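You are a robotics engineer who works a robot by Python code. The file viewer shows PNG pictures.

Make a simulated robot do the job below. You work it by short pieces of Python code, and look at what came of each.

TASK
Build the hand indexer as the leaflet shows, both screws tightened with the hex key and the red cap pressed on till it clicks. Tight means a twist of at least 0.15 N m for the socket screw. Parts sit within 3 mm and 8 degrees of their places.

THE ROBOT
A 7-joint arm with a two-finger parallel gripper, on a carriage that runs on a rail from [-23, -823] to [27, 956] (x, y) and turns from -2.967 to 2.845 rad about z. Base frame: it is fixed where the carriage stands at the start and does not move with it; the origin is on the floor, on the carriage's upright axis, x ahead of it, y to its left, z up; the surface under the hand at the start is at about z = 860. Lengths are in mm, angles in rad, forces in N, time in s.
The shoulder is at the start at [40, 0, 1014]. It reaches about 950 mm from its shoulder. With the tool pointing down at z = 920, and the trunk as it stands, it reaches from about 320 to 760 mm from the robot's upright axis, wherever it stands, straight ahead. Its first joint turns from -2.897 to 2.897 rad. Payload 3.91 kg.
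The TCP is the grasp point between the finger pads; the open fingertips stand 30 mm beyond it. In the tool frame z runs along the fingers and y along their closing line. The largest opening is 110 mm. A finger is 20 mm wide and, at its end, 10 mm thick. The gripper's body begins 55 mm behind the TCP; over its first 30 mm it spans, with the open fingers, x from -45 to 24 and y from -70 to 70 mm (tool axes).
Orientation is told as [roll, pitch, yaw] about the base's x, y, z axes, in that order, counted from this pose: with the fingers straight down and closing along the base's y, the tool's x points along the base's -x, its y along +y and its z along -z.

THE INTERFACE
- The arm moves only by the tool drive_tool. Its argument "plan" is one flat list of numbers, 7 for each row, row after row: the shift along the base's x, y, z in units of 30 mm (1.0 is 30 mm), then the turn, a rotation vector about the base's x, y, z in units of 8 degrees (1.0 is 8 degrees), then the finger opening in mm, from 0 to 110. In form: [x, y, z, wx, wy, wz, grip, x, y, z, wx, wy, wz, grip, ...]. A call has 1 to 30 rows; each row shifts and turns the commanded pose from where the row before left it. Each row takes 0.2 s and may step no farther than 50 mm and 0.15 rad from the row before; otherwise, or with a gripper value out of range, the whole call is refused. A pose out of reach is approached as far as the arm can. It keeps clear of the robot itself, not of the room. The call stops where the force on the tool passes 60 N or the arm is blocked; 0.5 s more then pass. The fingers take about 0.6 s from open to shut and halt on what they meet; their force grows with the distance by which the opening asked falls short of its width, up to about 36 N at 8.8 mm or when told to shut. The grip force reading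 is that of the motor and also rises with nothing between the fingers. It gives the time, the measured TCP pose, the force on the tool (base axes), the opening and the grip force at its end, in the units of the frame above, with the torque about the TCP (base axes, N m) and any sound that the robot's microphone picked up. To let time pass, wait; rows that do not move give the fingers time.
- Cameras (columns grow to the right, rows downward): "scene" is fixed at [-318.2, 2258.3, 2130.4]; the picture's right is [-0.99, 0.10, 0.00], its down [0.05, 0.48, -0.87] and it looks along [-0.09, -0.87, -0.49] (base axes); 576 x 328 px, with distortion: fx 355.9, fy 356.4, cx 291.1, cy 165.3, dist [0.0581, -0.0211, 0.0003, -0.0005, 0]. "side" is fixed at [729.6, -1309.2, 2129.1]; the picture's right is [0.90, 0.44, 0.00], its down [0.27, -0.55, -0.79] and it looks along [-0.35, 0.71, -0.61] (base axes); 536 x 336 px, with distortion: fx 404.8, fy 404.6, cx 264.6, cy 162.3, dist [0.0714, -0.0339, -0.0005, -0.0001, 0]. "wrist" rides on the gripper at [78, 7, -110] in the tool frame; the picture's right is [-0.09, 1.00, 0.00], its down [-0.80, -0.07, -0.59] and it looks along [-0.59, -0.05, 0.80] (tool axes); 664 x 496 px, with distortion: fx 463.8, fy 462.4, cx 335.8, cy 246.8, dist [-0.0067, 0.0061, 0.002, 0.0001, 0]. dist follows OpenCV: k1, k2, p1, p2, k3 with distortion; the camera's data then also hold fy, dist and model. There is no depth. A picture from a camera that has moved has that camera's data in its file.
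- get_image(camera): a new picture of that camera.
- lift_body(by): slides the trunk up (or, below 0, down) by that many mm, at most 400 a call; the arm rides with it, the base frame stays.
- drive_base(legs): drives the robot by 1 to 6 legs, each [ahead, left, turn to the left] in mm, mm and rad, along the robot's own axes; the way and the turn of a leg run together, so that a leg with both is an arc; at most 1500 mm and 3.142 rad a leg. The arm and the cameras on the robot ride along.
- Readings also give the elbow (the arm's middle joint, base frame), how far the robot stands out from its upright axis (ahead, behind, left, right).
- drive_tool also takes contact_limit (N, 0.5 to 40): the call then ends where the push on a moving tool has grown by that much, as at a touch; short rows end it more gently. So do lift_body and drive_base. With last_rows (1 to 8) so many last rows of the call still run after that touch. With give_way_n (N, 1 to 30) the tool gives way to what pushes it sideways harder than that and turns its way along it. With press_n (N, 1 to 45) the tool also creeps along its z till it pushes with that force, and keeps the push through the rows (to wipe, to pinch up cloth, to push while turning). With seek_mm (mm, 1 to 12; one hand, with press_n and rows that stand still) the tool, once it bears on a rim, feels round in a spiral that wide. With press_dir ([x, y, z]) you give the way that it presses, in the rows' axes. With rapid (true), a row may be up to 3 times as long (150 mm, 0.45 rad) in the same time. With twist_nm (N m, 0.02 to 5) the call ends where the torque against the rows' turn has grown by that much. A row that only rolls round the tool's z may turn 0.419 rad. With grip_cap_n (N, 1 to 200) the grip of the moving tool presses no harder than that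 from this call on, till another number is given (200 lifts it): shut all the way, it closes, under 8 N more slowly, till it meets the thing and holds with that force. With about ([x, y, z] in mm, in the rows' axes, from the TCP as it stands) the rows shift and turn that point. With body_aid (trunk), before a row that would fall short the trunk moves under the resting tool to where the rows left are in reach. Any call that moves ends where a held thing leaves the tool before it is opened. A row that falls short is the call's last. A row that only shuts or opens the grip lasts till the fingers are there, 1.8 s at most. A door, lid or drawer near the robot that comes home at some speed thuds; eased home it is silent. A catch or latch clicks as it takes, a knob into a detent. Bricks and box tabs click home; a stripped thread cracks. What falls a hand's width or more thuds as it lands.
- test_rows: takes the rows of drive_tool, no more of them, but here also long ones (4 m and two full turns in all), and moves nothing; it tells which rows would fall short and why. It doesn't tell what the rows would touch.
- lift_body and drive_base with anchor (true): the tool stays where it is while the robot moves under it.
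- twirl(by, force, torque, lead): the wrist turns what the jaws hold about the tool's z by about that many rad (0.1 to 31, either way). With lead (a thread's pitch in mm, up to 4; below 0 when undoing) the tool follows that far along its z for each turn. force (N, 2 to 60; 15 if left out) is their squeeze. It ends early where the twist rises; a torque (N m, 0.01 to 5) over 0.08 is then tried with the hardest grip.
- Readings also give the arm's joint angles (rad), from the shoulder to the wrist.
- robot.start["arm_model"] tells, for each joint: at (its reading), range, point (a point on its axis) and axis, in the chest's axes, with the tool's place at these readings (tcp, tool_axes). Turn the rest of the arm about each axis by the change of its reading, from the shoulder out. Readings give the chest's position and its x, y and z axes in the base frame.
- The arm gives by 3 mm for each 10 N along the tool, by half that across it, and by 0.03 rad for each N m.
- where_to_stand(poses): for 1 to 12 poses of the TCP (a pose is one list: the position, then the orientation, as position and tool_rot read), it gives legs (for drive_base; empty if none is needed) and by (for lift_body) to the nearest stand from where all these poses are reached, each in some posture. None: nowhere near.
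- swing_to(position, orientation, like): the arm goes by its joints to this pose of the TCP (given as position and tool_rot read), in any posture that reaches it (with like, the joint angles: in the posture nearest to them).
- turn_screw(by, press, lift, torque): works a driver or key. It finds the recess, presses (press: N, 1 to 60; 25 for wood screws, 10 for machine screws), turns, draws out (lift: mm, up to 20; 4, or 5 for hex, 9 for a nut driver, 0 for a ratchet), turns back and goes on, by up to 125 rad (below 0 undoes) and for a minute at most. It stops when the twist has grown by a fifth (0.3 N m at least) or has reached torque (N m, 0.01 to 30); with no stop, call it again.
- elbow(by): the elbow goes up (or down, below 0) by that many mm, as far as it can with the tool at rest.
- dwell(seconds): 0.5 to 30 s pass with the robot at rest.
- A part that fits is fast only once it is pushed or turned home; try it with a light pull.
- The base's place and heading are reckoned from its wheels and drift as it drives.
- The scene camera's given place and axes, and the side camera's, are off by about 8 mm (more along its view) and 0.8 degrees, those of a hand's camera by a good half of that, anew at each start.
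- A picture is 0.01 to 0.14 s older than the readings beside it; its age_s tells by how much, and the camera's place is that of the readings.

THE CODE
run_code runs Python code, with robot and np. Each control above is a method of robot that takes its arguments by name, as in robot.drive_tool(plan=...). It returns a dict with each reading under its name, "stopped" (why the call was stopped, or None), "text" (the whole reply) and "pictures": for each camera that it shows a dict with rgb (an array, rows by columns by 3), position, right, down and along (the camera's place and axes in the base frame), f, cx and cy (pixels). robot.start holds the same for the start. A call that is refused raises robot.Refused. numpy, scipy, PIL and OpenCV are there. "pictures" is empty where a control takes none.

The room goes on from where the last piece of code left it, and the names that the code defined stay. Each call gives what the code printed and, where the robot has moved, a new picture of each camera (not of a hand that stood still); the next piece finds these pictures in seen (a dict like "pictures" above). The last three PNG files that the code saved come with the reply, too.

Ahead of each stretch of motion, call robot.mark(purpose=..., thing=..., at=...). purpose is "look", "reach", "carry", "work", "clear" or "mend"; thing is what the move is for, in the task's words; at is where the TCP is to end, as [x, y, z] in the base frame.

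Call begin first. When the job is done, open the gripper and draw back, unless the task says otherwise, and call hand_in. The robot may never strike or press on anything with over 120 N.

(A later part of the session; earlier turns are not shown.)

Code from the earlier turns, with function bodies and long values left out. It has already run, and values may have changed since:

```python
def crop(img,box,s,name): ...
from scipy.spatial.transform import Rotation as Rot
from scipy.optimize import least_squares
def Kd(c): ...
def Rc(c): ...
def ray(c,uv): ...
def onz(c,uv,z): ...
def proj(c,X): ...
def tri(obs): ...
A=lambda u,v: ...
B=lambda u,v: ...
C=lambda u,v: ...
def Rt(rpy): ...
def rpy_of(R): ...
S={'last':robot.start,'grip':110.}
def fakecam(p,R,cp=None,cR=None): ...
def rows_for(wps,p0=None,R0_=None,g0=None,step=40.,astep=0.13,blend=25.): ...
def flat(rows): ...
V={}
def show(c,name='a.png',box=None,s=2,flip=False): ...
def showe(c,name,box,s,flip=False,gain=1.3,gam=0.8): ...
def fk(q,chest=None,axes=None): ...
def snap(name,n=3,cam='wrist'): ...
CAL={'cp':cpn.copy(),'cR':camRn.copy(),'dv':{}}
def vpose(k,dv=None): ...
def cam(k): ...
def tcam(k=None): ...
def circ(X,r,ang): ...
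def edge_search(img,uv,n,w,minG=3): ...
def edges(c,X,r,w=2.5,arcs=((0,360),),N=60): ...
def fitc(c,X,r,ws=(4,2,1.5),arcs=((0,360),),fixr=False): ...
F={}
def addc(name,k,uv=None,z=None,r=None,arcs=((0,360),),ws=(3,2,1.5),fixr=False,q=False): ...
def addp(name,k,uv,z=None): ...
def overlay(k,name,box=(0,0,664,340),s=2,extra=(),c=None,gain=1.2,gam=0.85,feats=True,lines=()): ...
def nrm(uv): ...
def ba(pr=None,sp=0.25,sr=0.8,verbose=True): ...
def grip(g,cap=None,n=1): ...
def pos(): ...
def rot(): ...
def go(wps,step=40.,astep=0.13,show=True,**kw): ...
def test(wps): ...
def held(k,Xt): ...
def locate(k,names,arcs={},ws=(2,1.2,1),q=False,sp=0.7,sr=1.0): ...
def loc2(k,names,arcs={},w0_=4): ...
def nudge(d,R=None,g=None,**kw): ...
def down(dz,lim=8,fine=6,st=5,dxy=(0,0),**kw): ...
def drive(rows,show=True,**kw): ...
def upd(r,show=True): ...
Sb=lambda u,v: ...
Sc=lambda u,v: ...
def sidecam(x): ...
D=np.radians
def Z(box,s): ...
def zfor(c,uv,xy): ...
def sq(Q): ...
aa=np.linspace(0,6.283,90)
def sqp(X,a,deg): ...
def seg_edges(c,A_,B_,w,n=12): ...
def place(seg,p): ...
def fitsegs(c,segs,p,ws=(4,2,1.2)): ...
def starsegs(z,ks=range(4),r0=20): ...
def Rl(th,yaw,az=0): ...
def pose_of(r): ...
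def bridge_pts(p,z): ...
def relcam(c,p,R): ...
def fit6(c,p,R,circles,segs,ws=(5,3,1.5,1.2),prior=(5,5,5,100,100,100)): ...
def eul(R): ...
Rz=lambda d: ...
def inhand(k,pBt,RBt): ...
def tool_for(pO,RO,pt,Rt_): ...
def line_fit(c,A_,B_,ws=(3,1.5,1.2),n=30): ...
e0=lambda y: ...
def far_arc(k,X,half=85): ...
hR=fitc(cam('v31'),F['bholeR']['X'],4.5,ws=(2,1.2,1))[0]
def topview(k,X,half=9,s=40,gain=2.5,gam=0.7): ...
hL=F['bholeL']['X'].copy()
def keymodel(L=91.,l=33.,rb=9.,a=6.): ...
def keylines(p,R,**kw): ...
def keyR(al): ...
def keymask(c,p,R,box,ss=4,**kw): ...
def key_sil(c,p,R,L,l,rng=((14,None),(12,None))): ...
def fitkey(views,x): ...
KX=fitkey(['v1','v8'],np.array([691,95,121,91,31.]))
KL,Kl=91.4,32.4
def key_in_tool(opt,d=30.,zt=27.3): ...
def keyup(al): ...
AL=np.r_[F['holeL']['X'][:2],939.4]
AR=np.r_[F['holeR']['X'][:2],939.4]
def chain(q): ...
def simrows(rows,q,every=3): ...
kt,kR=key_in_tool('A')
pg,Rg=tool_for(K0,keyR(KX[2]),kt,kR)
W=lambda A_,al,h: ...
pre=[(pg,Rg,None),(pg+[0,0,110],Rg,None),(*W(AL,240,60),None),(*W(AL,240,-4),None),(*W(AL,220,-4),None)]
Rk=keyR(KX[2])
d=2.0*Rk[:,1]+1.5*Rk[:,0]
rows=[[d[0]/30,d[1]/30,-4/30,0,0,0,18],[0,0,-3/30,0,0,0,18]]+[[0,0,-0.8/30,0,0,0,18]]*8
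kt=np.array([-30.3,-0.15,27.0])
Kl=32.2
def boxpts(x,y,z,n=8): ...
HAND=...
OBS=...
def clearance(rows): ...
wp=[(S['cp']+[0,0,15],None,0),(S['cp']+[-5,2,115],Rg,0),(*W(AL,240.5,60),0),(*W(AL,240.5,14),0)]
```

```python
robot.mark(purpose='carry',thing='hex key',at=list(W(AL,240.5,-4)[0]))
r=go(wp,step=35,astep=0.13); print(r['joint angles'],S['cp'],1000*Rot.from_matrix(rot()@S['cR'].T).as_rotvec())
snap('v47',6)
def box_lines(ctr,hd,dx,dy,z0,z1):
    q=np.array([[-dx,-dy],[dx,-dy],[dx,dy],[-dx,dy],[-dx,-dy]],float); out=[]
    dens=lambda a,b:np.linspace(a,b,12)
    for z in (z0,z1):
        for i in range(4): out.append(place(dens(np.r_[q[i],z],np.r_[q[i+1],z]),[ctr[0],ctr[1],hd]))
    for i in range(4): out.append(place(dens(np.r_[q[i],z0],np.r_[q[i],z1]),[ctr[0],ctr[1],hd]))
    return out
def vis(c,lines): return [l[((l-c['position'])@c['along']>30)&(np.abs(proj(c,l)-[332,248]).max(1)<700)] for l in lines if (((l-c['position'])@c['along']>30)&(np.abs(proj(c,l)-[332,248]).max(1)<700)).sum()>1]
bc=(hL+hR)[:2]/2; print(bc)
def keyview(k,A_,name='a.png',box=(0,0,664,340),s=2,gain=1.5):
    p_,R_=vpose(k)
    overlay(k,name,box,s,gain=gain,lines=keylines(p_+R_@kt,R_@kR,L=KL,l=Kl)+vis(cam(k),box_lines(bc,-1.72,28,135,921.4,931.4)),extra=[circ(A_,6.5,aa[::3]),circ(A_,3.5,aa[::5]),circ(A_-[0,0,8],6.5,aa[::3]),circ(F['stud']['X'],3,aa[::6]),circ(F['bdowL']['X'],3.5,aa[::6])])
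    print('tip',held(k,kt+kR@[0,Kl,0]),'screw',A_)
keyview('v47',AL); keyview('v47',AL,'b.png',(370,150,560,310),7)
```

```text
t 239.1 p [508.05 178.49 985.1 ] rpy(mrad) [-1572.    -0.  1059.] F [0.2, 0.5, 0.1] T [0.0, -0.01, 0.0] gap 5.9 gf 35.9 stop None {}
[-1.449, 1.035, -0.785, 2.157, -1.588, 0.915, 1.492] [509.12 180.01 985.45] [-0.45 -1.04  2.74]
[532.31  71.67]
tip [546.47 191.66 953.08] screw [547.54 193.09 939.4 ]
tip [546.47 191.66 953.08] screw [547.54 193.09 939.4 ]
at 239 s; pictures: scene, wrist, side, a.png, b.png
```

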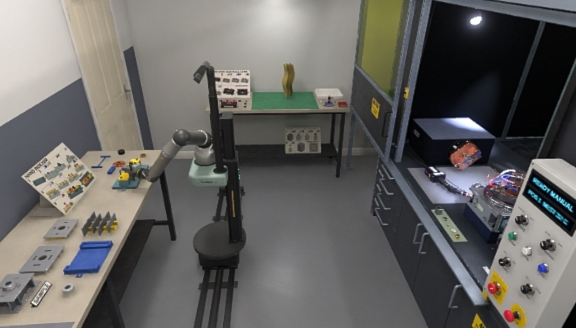

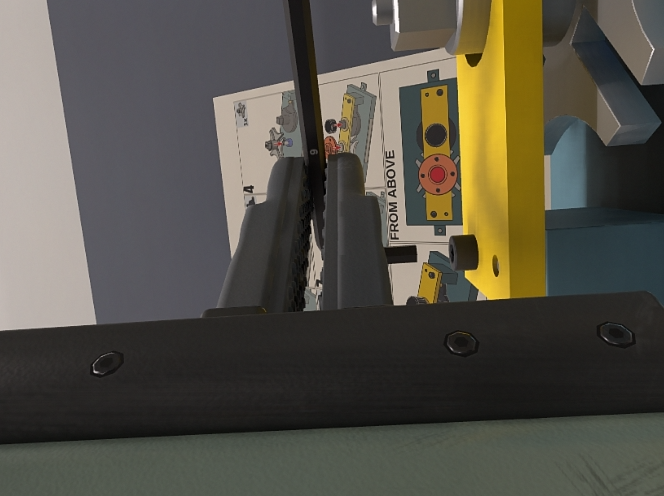

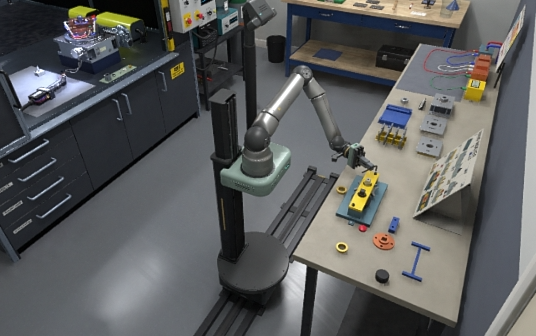

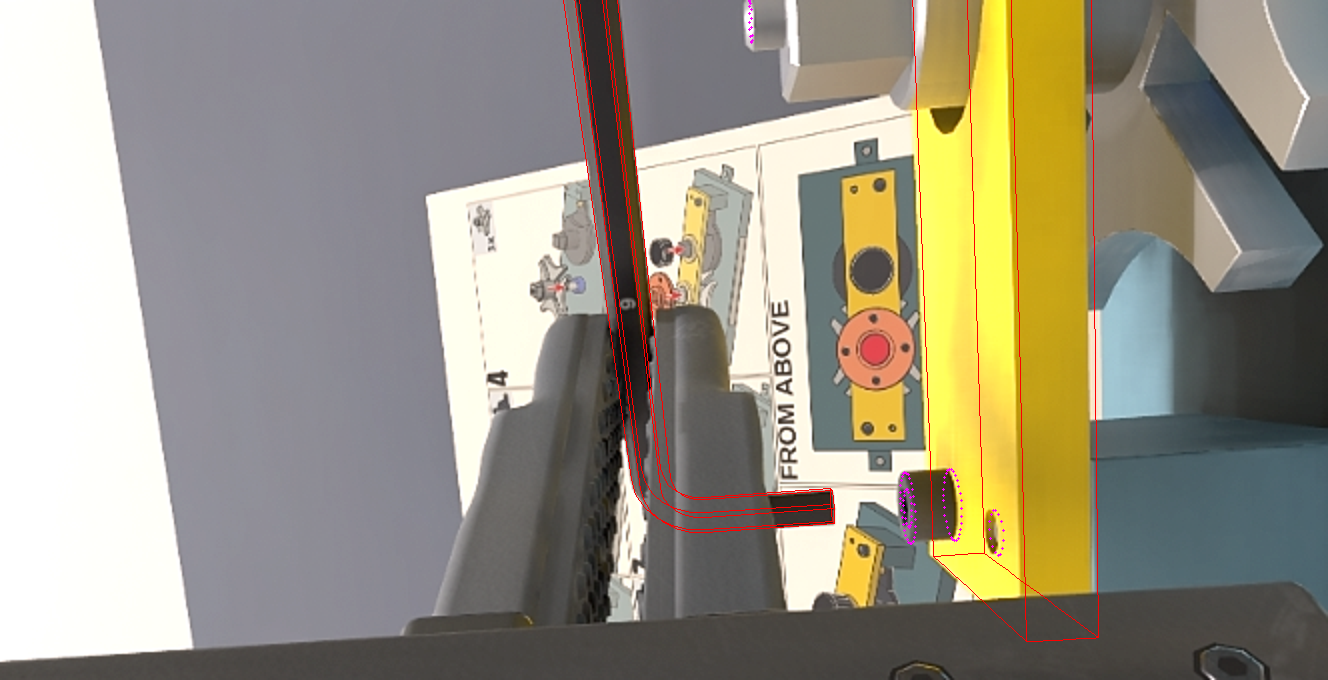

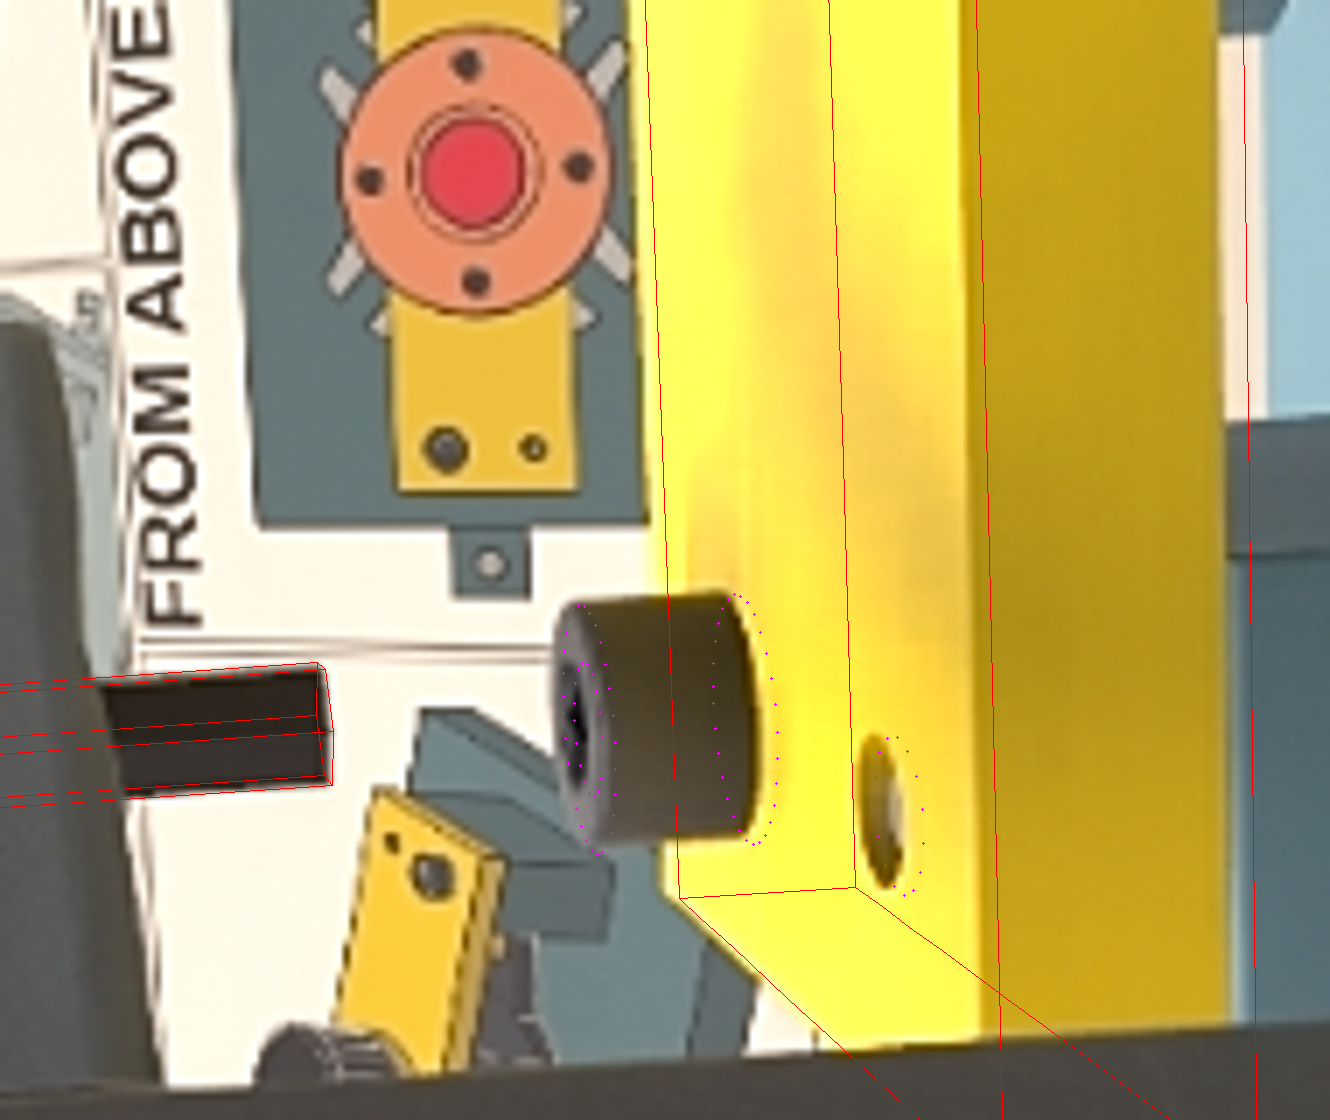

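```python
def cyl_sil(c,X,r,z0,z1,sides=(1,-1)):
    d=np.array(X[:2])-c['position'][:2]; L=np.linalg.norm(d); d/=L; n=np.array([-d[1],d[0]]); out=[]
    for s in sides:
        q=np.array(X[:2])+r*(s*n*np.sqrt(1-(r/L)**2)-d*r/L); out.append((np.r_[q,z0],np.r_[q,z1]))
    return out
def loc_lines(k,segf,ws=(5,2.5,1.5),sp=1.0,sr=1.5):
    d=CAL['dv'].get(k,np.zeros(6))
    mk=lambda d:dict(fakecam(*vpose(k,d),CAL['cp'],CAL['cR']),rgb=V[k]['rgb'])
    for w in ws:
        c=mk(d); E=[seg_edges(c,a,b,w,10) for a,b in segf(c)]
        def f(d):
            c=mk(d); out=[]
            for (a,b),e in zip(segf(c),E):
                if len(e)<3: out.append(0); continue
                ua,ub=proj(c,np.array([a,b])); t=(ub-ua)/np.linalg.norm(ub-ua); out.append(np.median((e-ua)@[t[1],-t[0]]))
            return np.r_[np.array(out)/0.35,d[:3]/sp,d[3:]/sr]
        o=least_squares(f,d,loss='soft_l1',f_scale=1.5); d=o.x
    CAL['dv'][k]=d; print(k,'dv',d,'res px',o.fun[:-6]*0.35,'sd',np.sqrt(np.diag(np.linalg.inv(o.jac.T@o.jac)))[:3])
bl=lambda a,b:tuple(place([a,b],[bc[0],bc[1],-1.72]))
def segL(c): return cyl_sil(c,AL,6.5,932,938.5)+cyl_sil(c,F['stud']['X'],4,957,962,(1,))+cyl_sil(c,F['stud']['X'],15,932,937,(1,))+[bl([-28,70,931.4],[-28,125,931.4]),bl([-28,100,921.4],[-28,130,921.4]),bl([28,60,931.4],[28,110,931.4]),bl([25,135,931.4],[5,135,931.4]),tuple(place([[10,10,941],[10,10,954]],[*F['stud']['X'][:2],-1.4]))]
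loc_lines('v47',segL)
keyview('v47',AL,'a.png',(350,0,560,90),6); keyview('v47',AL,'b.png',(380,215,520,305),10)
for k in ('v42','v43'): print(fitc(cam(k),AL,6.4,ws=(2,1.2,1))[:2],fitc(cam(k),AL,3.5,arcs=((110,230),),ws=(2,1.2,1),fixr=True)[:2])
```

```text
v47 dv [-1.03  0.19 -0.49  0.02  0.51  0.07] res px [-0.    0.04 -0.03  0.04  0.21 -0.14 -0.23  0.15  0.03] sd [0.22 0.11 0.1 ]
tip [545.42 191.85 952.57] screw [547.54 193.09 939.4 ]
tip [545.42 191.85 952.57] screw [547.54 193.09 939.4 ]
(array([547.21, 193.11, 939.4 ]), np.float64(6.457307636945276)) (array([547.42, 193.28, 939.4 ]), 3.5)
(array([547.43, 193.11, 939.4 ]), np.float64(6.404613614022923)) (array([547.31, 193.1 , 939.4 ]), 3.5)
at 239 s; pictures: a.png, b.png
```

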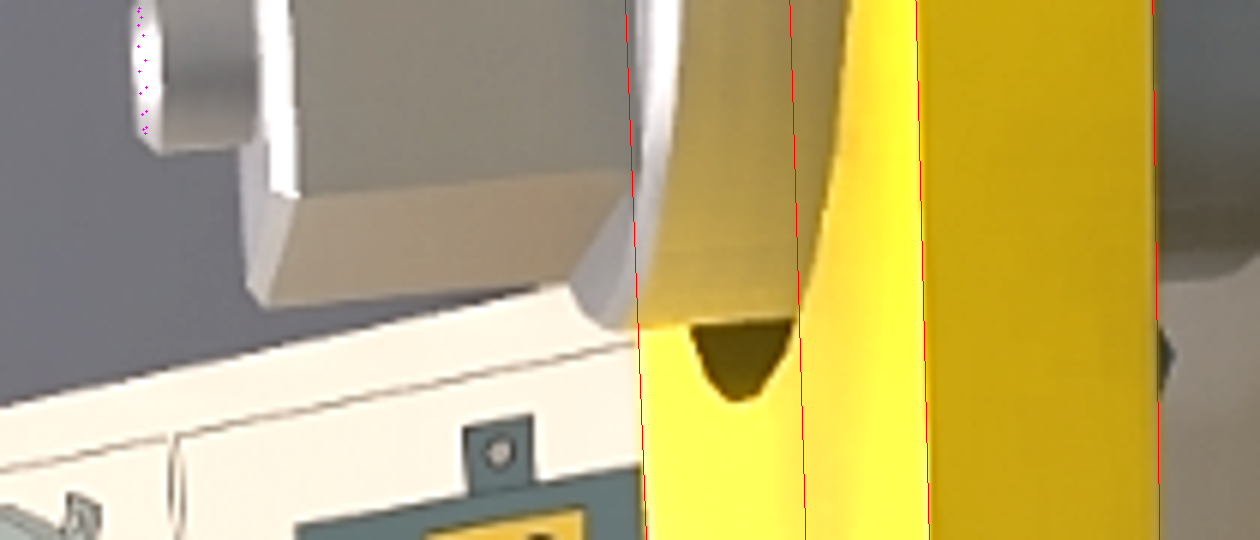

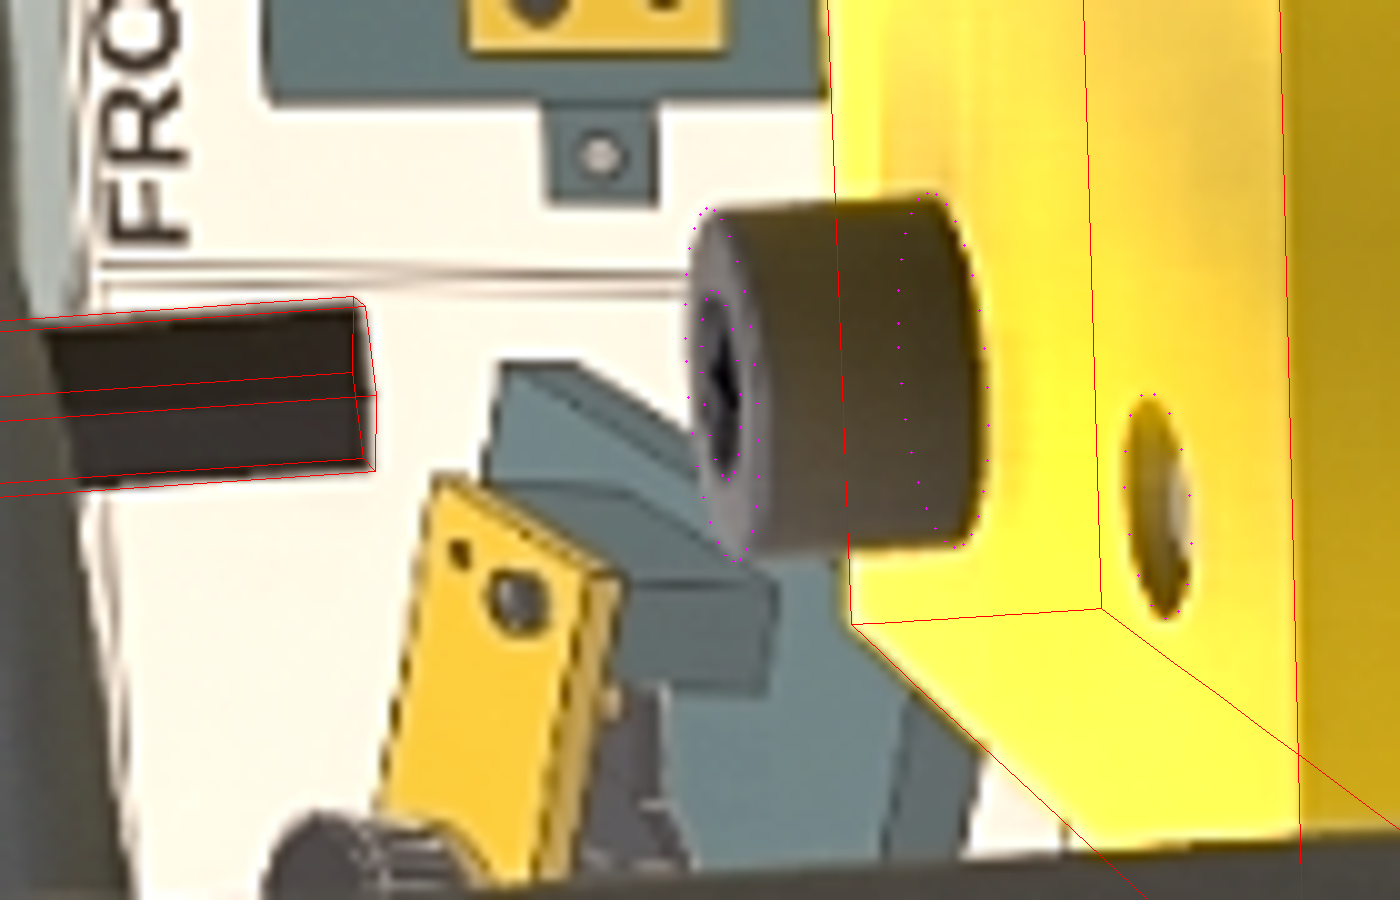

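```python
AL[:2]=[547.45,193.1]
r=drive([[1.8/30,1.1/30,-5/30,0,0,0,0],[0,0,-4/30,0,0,0,0],[0,0,-2/30,0,0,0,0]])
snap('v48',5); loc_lines('v48',segL); keyview('v48',AL,'b.png',(360,215,500,305),10)
```

```text
t 239.8 p [510.61 179.29 975.1 ] rpy(mrad) [-1571.    -1.  1058.] F [0.4, -0.2, 0.3] T [0.04, -0.01, -0.03] gap 5.9 gf 36.6 stop None {}
v48 dv [-1.41  0.57 -0.32 -0.15  0.42  0.12] res px [-0.24  0.16 -0.01  0.04  0.24 -0.16 -0.1  -0.01  0.  ] sd [0.23 0.11 0.08]
tip [547.6  193.05 942.75] screw [547.45 193.1  939.4 ]
at 240 s; pictures: scene, wrist, side, b.png
```

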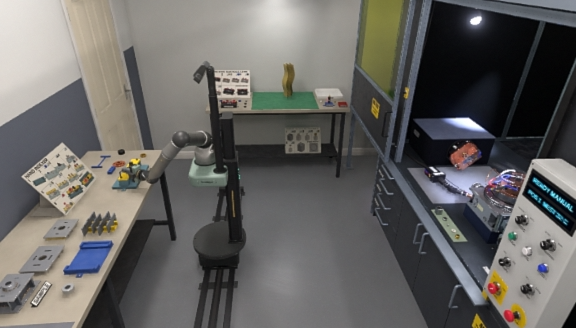

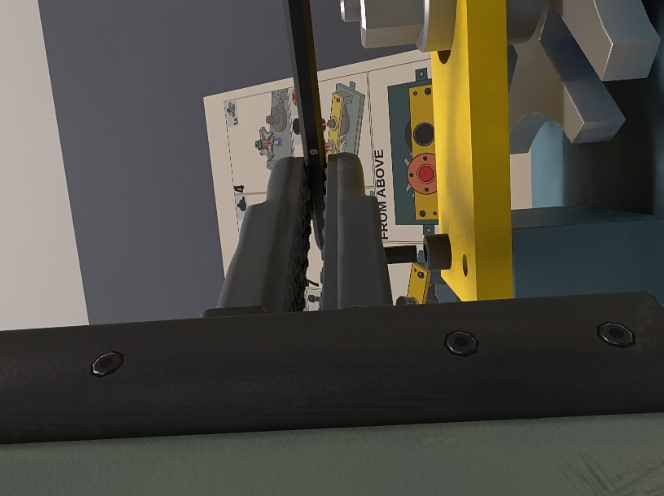

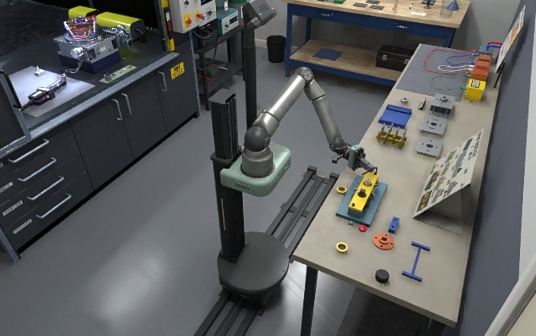

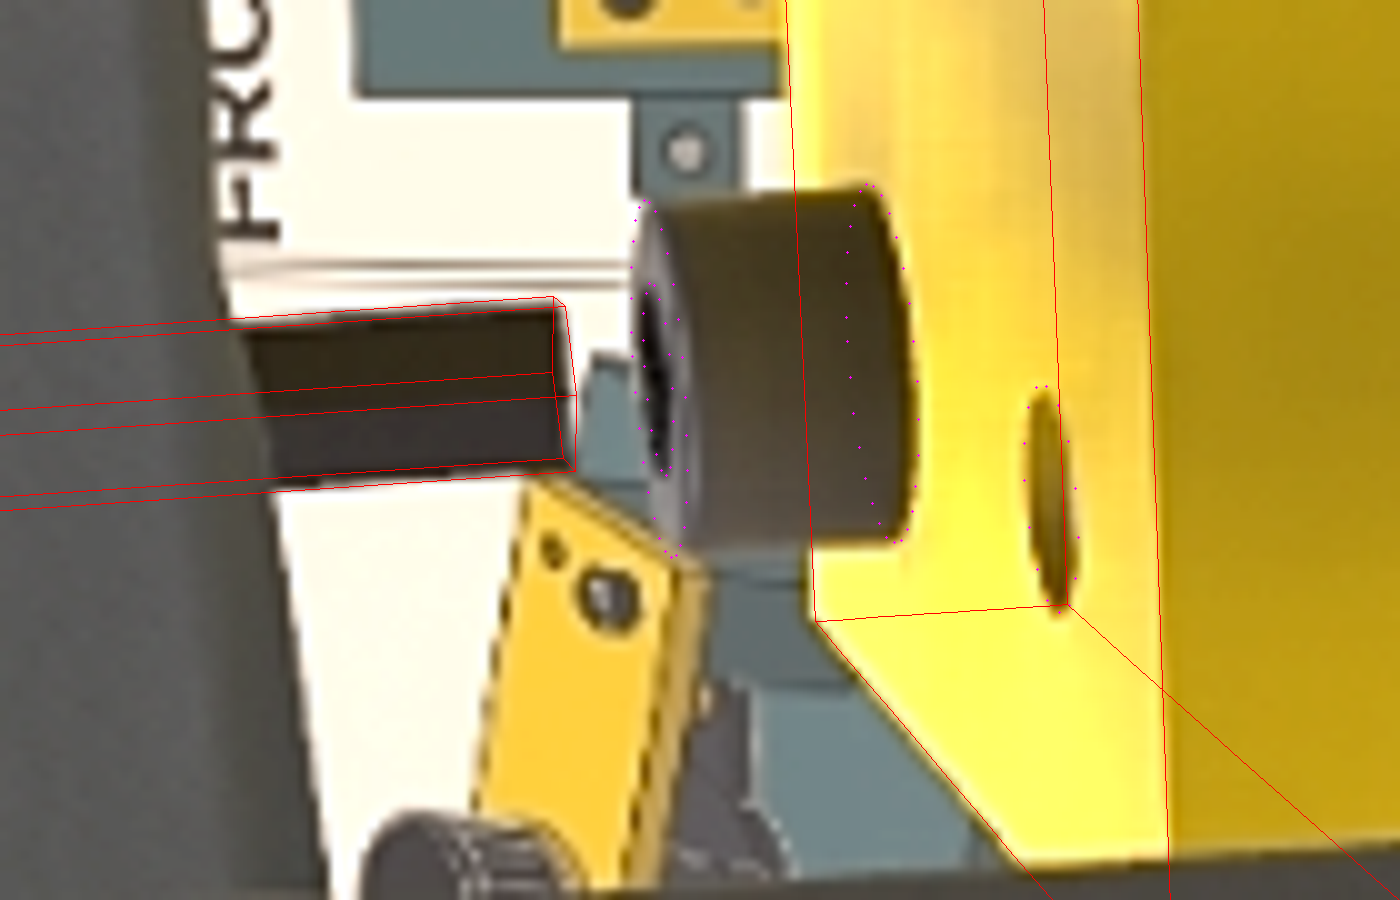

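```python
r=drive([[0,0,-0.8/30,0,0,0,0]]*13,contact_limit=3.5)
snap('v49',5); loc_lines('v49',segL); keyview('v49',AL,'b.png',(360,215,500,305),10)
```

```text
t 241.5 p [509.7  180.5  972.45] rpy(mrad) [-1572.    -2.  1059.] F [0.5, -0.3, 1.2] T [0.02, -0.04, 0.02] gap 5.9 gf 35.8 stop stopped in row 6: the force on the tool changed by as much as was asked; the commanded pose now lies on the row's line, as far along as the tool got {}
v49 dv [-1.35  0.25 -1.14 -0.01  0.35  0.05] res px [-0.1   0.09  0.03 -0.04  0.18 -0.15 -0.13  0.05  0.04] sd [0.23 0.1  0.08]
tip [546.78 193.97 939.31] screw [547.45 193.1  939.4 ]
at 242 s; pictures: scene, wrist, side, b.png
```

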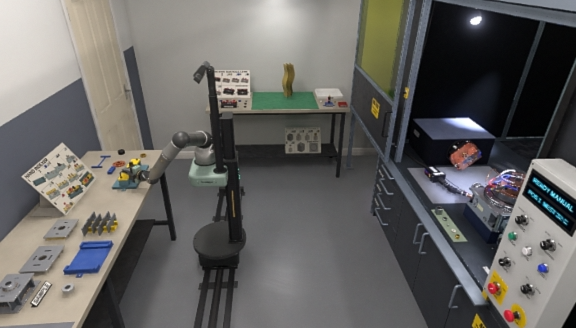

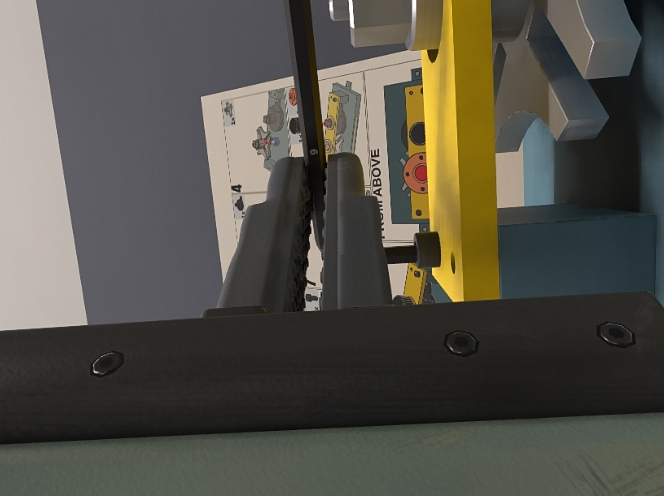

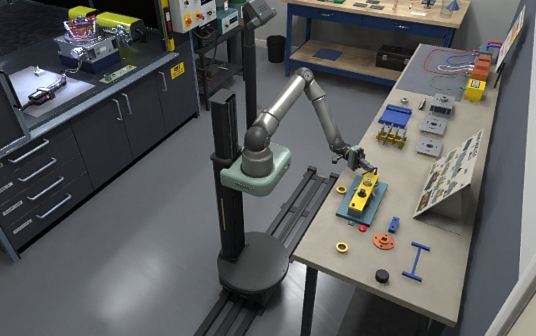

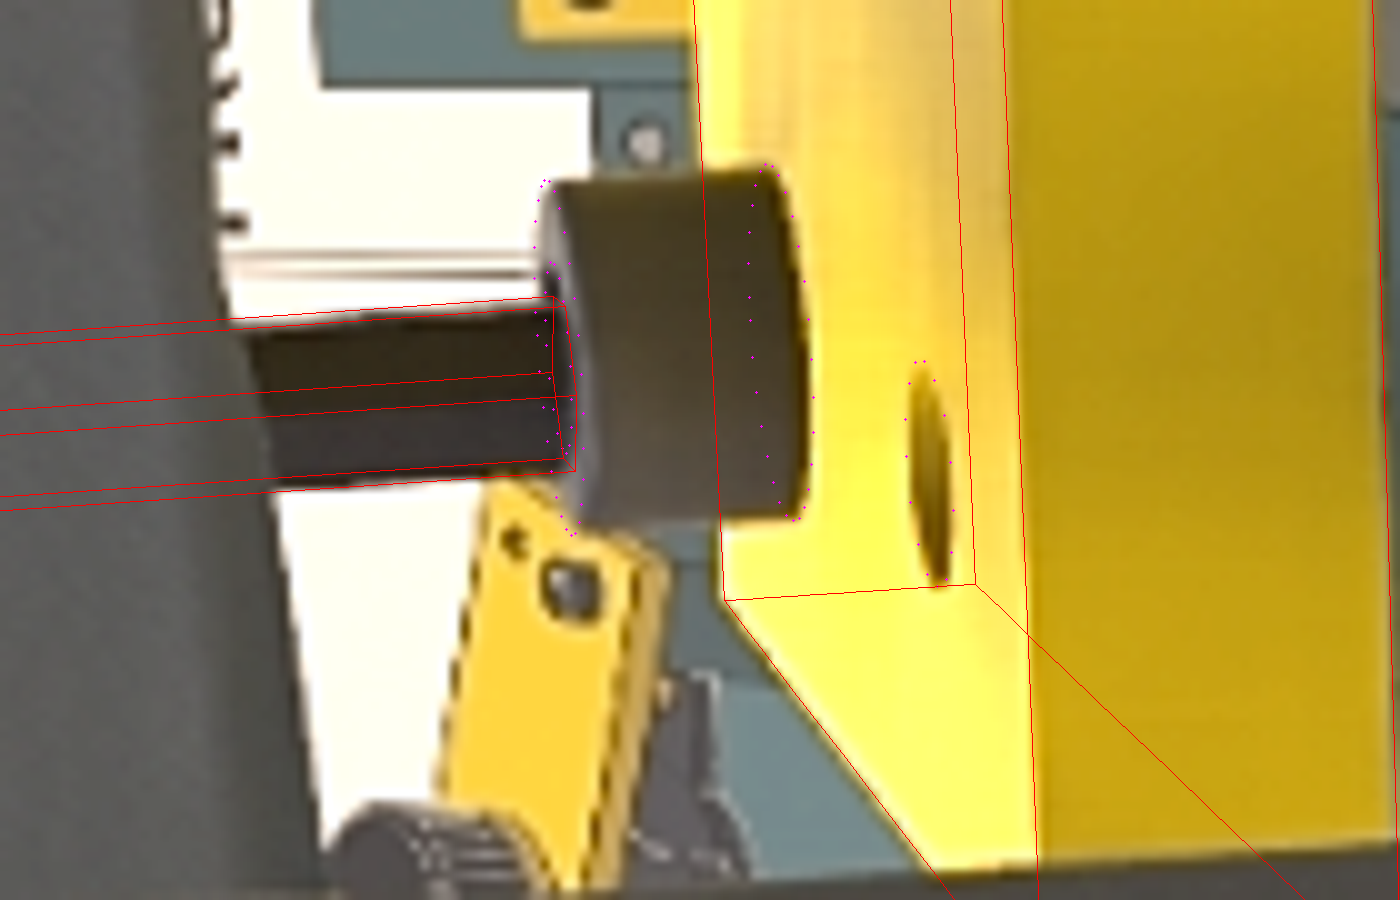

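```python
r=drive([[0.3/30,-0.4/30,0,0,0,0,0]]*2)
snap('v50',4); loc_lines('v50',segL); keyview('v50',AL,'b.png',(360,215,500,305),10)
```

```text
t 242.0 p [510.39 180.43 972.12] rpy(mrad) [-1570.    -1.  1059.] F [-1.0, 0.0, 0.1] T [0.03, -0.05, 0.02] gap 5.9 gf 36.0 stop None {}
v50 dv [-1.32  0.25 -0.77  0.25  0.06  0.03] res px [-0.09  0.16  0.   -0.09  0.16 -0.21 -0.09  0.14  0.09] sd [0.23 0.1  0.08]
tip [547.46 193.91 939.33] screw [547.45 193.1  939.4 ]
at 242 s; pictures: scene, wrist, side, b.png
```

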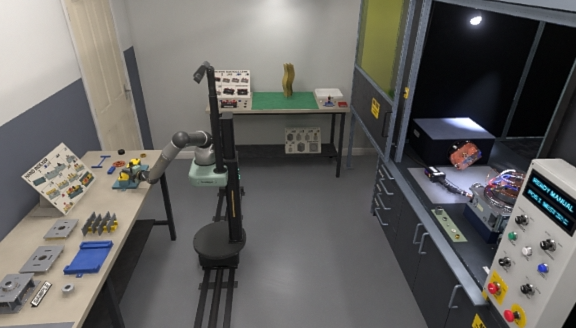

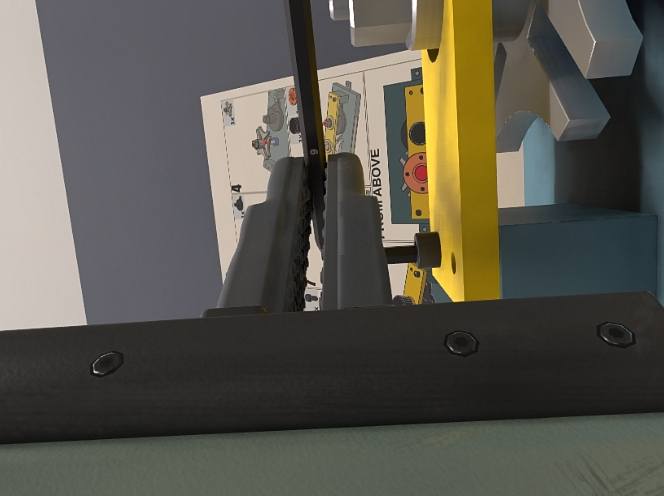

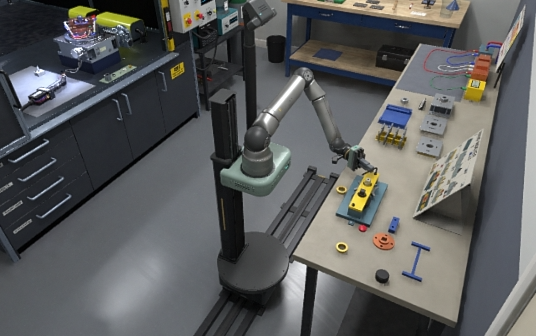

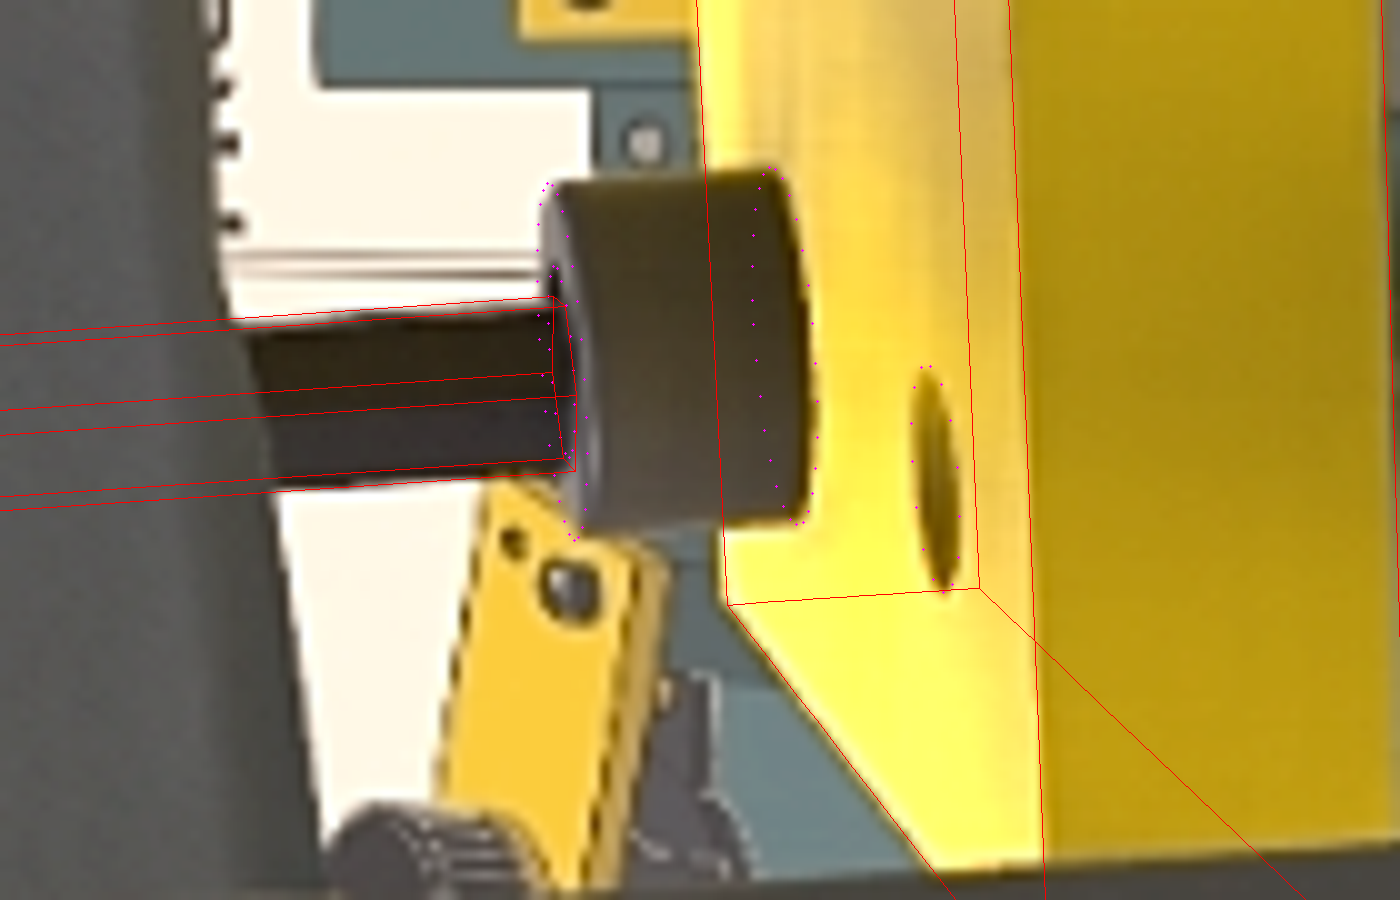

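```python
def tip_err(k,A_,segf):
    snap(k,4); loc_lines(k,segf); t=held(k,kt+kR@[0,Kl,0]); print('   tip',t,'err',A_-t); return A_-t
r=drive([[0,-0.4/30,0,0,0,0,0]]*2+[[0,0,0,0,0,0,0]])
e=tip_err('v51',AL,segL)
if np.linalg.norm(e[:2])<0.4:
    r=drive([[0,0,-0.7/30,0,0,0,0]]*10,contact_limit=4); e=tip_err('v51',AL,segL)
keyview('v51',AL,'b.png',(360,215,500,305),10)
```

```text
t 242.7 p [510.92 178.55 972.27] rpy(mrad) [-1571.    -1.  1059.] F [-0.2, 0.3, 0.1] T [0.04, -0.02, 0.0] gap 5.9 gf 36.1 stop None {}
v51 dv [-1.13  0.71 -0.94  0.65 -0.1  -0.01] res px [-0.03  0.16  0.12 -0.19  0.01 -0.11 -0.09  0.24  0.03] sd [0.23 0.1  0.08]
   tip [548.19 192.49 939.33] err [-0.74  0.61  0.07]
tip [548.19 192.49 939.33] screw [547.45 193.1  939.4 ]
at 243 s; pictures: scene, wrist, side, b.png
```

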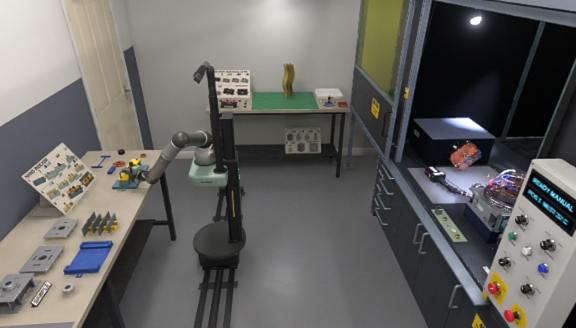

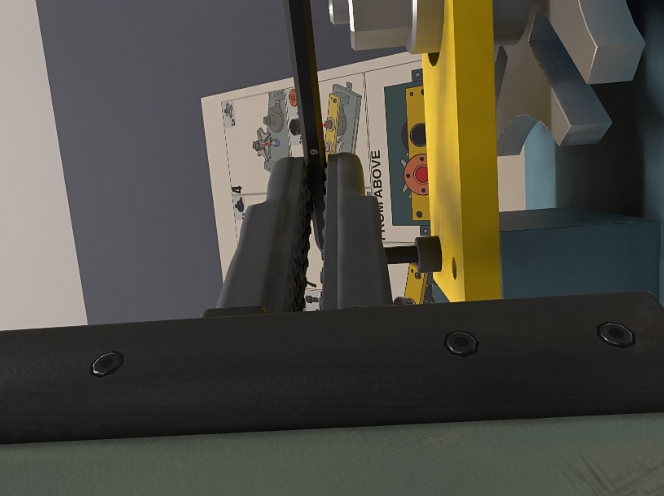

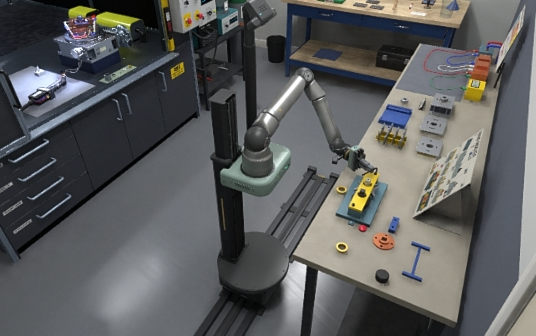

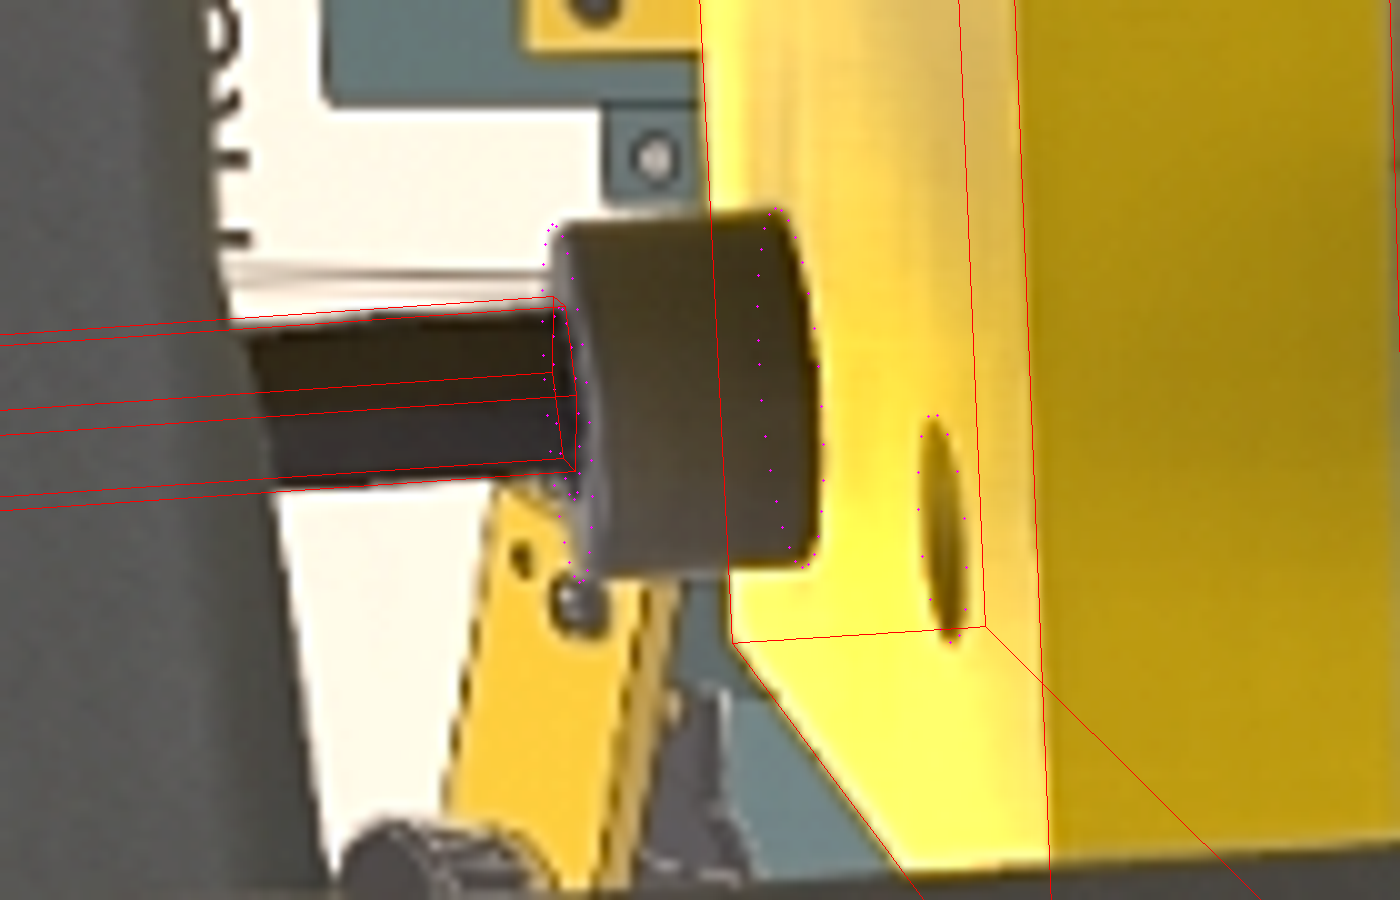

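```python
cp_keep,cR_keep=S['cp'].copy(),S['cR'].copy()
robot.mark(purpose='work',thing='hex key',at=list(W(AL,240.5,-4)[0]))
rows=[[0,0,0,0,0,0,0]]*2+[[e[0]*0.2/30,e[1]*0.2/30,0,0,0,0,0]]*6+[[0,0,0,0,0,0,0]]*4
r=drive(rows,press_n=4,press_dir=[0,0,-1]); print(r['text'])
S['cp'][:2]=cp_keep[:2]+1.2*e[:2]; S['cR']=cR_keep
e=tip_err('v52',AL,segL)
keyview('v52',AL,'b.png',(360,215,500,305),10)
```

```text
t 245.3 p [510.29 178.66 972.06] rpy(mrad) [-1576.    -4.  1058.] F [0.3, 0.8, 3.0] T [0.03, -0.08, 0.03] gap 5.9 gf 35.9 stop None {'mean force': [-0.17, -0.34, 3.96]}
time: 245.3
position: [509.6, 178.6, 971.7]
tool_rot: [-1.573, -0.006, 1.057]
force: [0.3, 0.8, 3.0]
mean force: [-0.17, -0.34, 3.96]
ft_torque: [0.03, -0.08, 0.03]
finger_gap: 5.9
grasp_force: 35.9
joint angles: [-1.433, 1.07, -0.766, 2.138, -1.581, 0.922, 1.515]
elbow: [113.2, 339.7, 1253.0]
joints allow a turn about the tool's z of: [1.396, -4.363]
trunk travel left (down, up): [-539.0, 51.0]
robot x, y, heading: [0.5, -3.1, 0.004]
stands out: [542.0, 209.0, 1169.0, 1036.0]
chest position: [-0.2, -0.9, 1093.4]
chest axes: [[1.0, 0.0, 0.0001], [0.0, 1.0, 0.0], [-0.0001, 0.0, 1.0]]
v52 dv [-1.06  0.3  -1.1   0.21 -0.07  0.02] res px [-0.04  0.18  0.03 -0.13  0.15 -0.29 -0.04  0.17  0.06] sd [0.23 0.1  0.08]
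   tip [547.84 192.15 939.18] err [-0.39  0.95  0.22]
tip [547.84 192.15 939.18] screw [547.45 193.1  939.4 ]
at 245 s; pictures: scene, wrist, side, b.png
```

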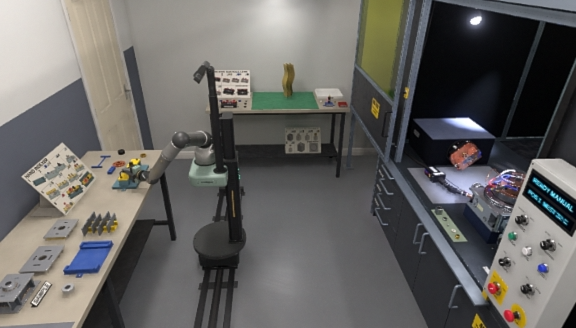

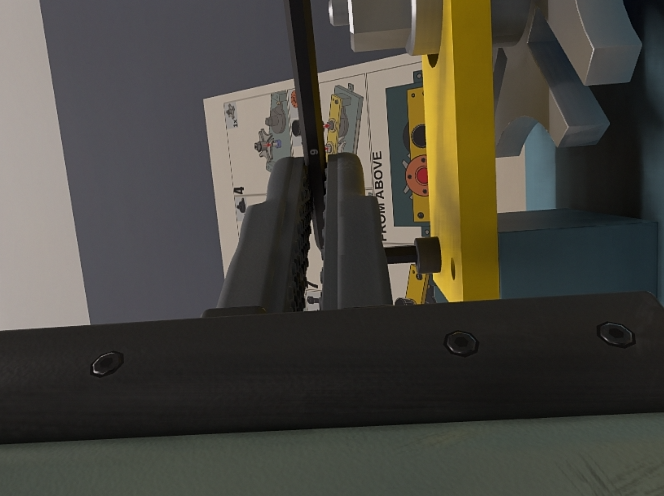

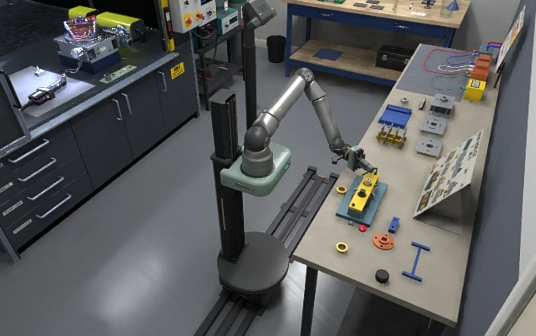

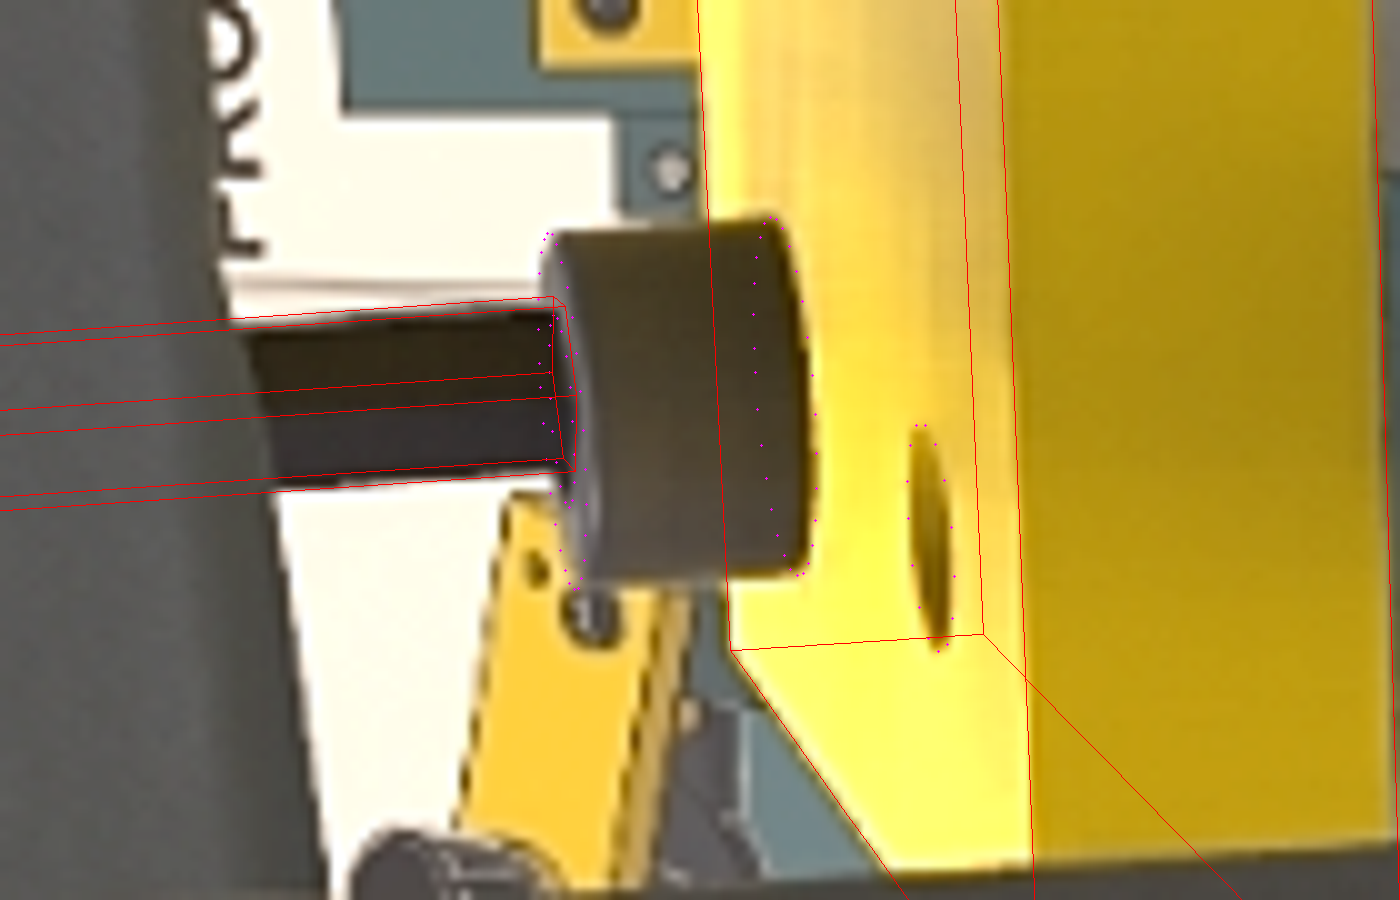

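```python
def slide(e,f=1.2,n=6,press=4,tail=3):
    cp_keep,cR_keep=S['cp'].copy(),S['cR'].copy()
    r=drive([[e[0]*f/n/30,e[1]*f/n/30,0,0,0,0,0]]*n+[[0,0,0,0,0,0,0]]*tail,press_n=press,press_dir=[0,0,-1])
    S['cp'][:2]=cp_keep[:2]+f*np.array(e[:2]); S['cR']=cR_keep; return r
r=slide(e,1.15)
e=tip_err('v53',AL,segL)
keyview('v53',AL,'b.png',(360,215,500,305),10)
```

```text
t 247.5 p [510.04 179.65 971.58] rpy(mrad) [-1576.    -3.  1055.] F [-1.5, -0.5, 2.3] T [0.0, -0.08, -0.03] gap 5.9 gf 35.9 stop None {'mean force': [-0.26, -1.25, 3.67]}
v53 dv [-1.39  0.44 -0.66  0.33 -0.36  0.09] res px [-0.05  0.27  0.08 -0.12  0.15 -0.4   0.01  0.27 -0.03] sd [0.24 0.1  0.08]
   tip [547.28 193.18 939.12] err [ 0.17 -0.08  0.28]
tip [547.28 193.18 939.12] screw [547.45 193.1  939.4 ]
at 248 s; pictures: scene, wrist, side, b.png
```

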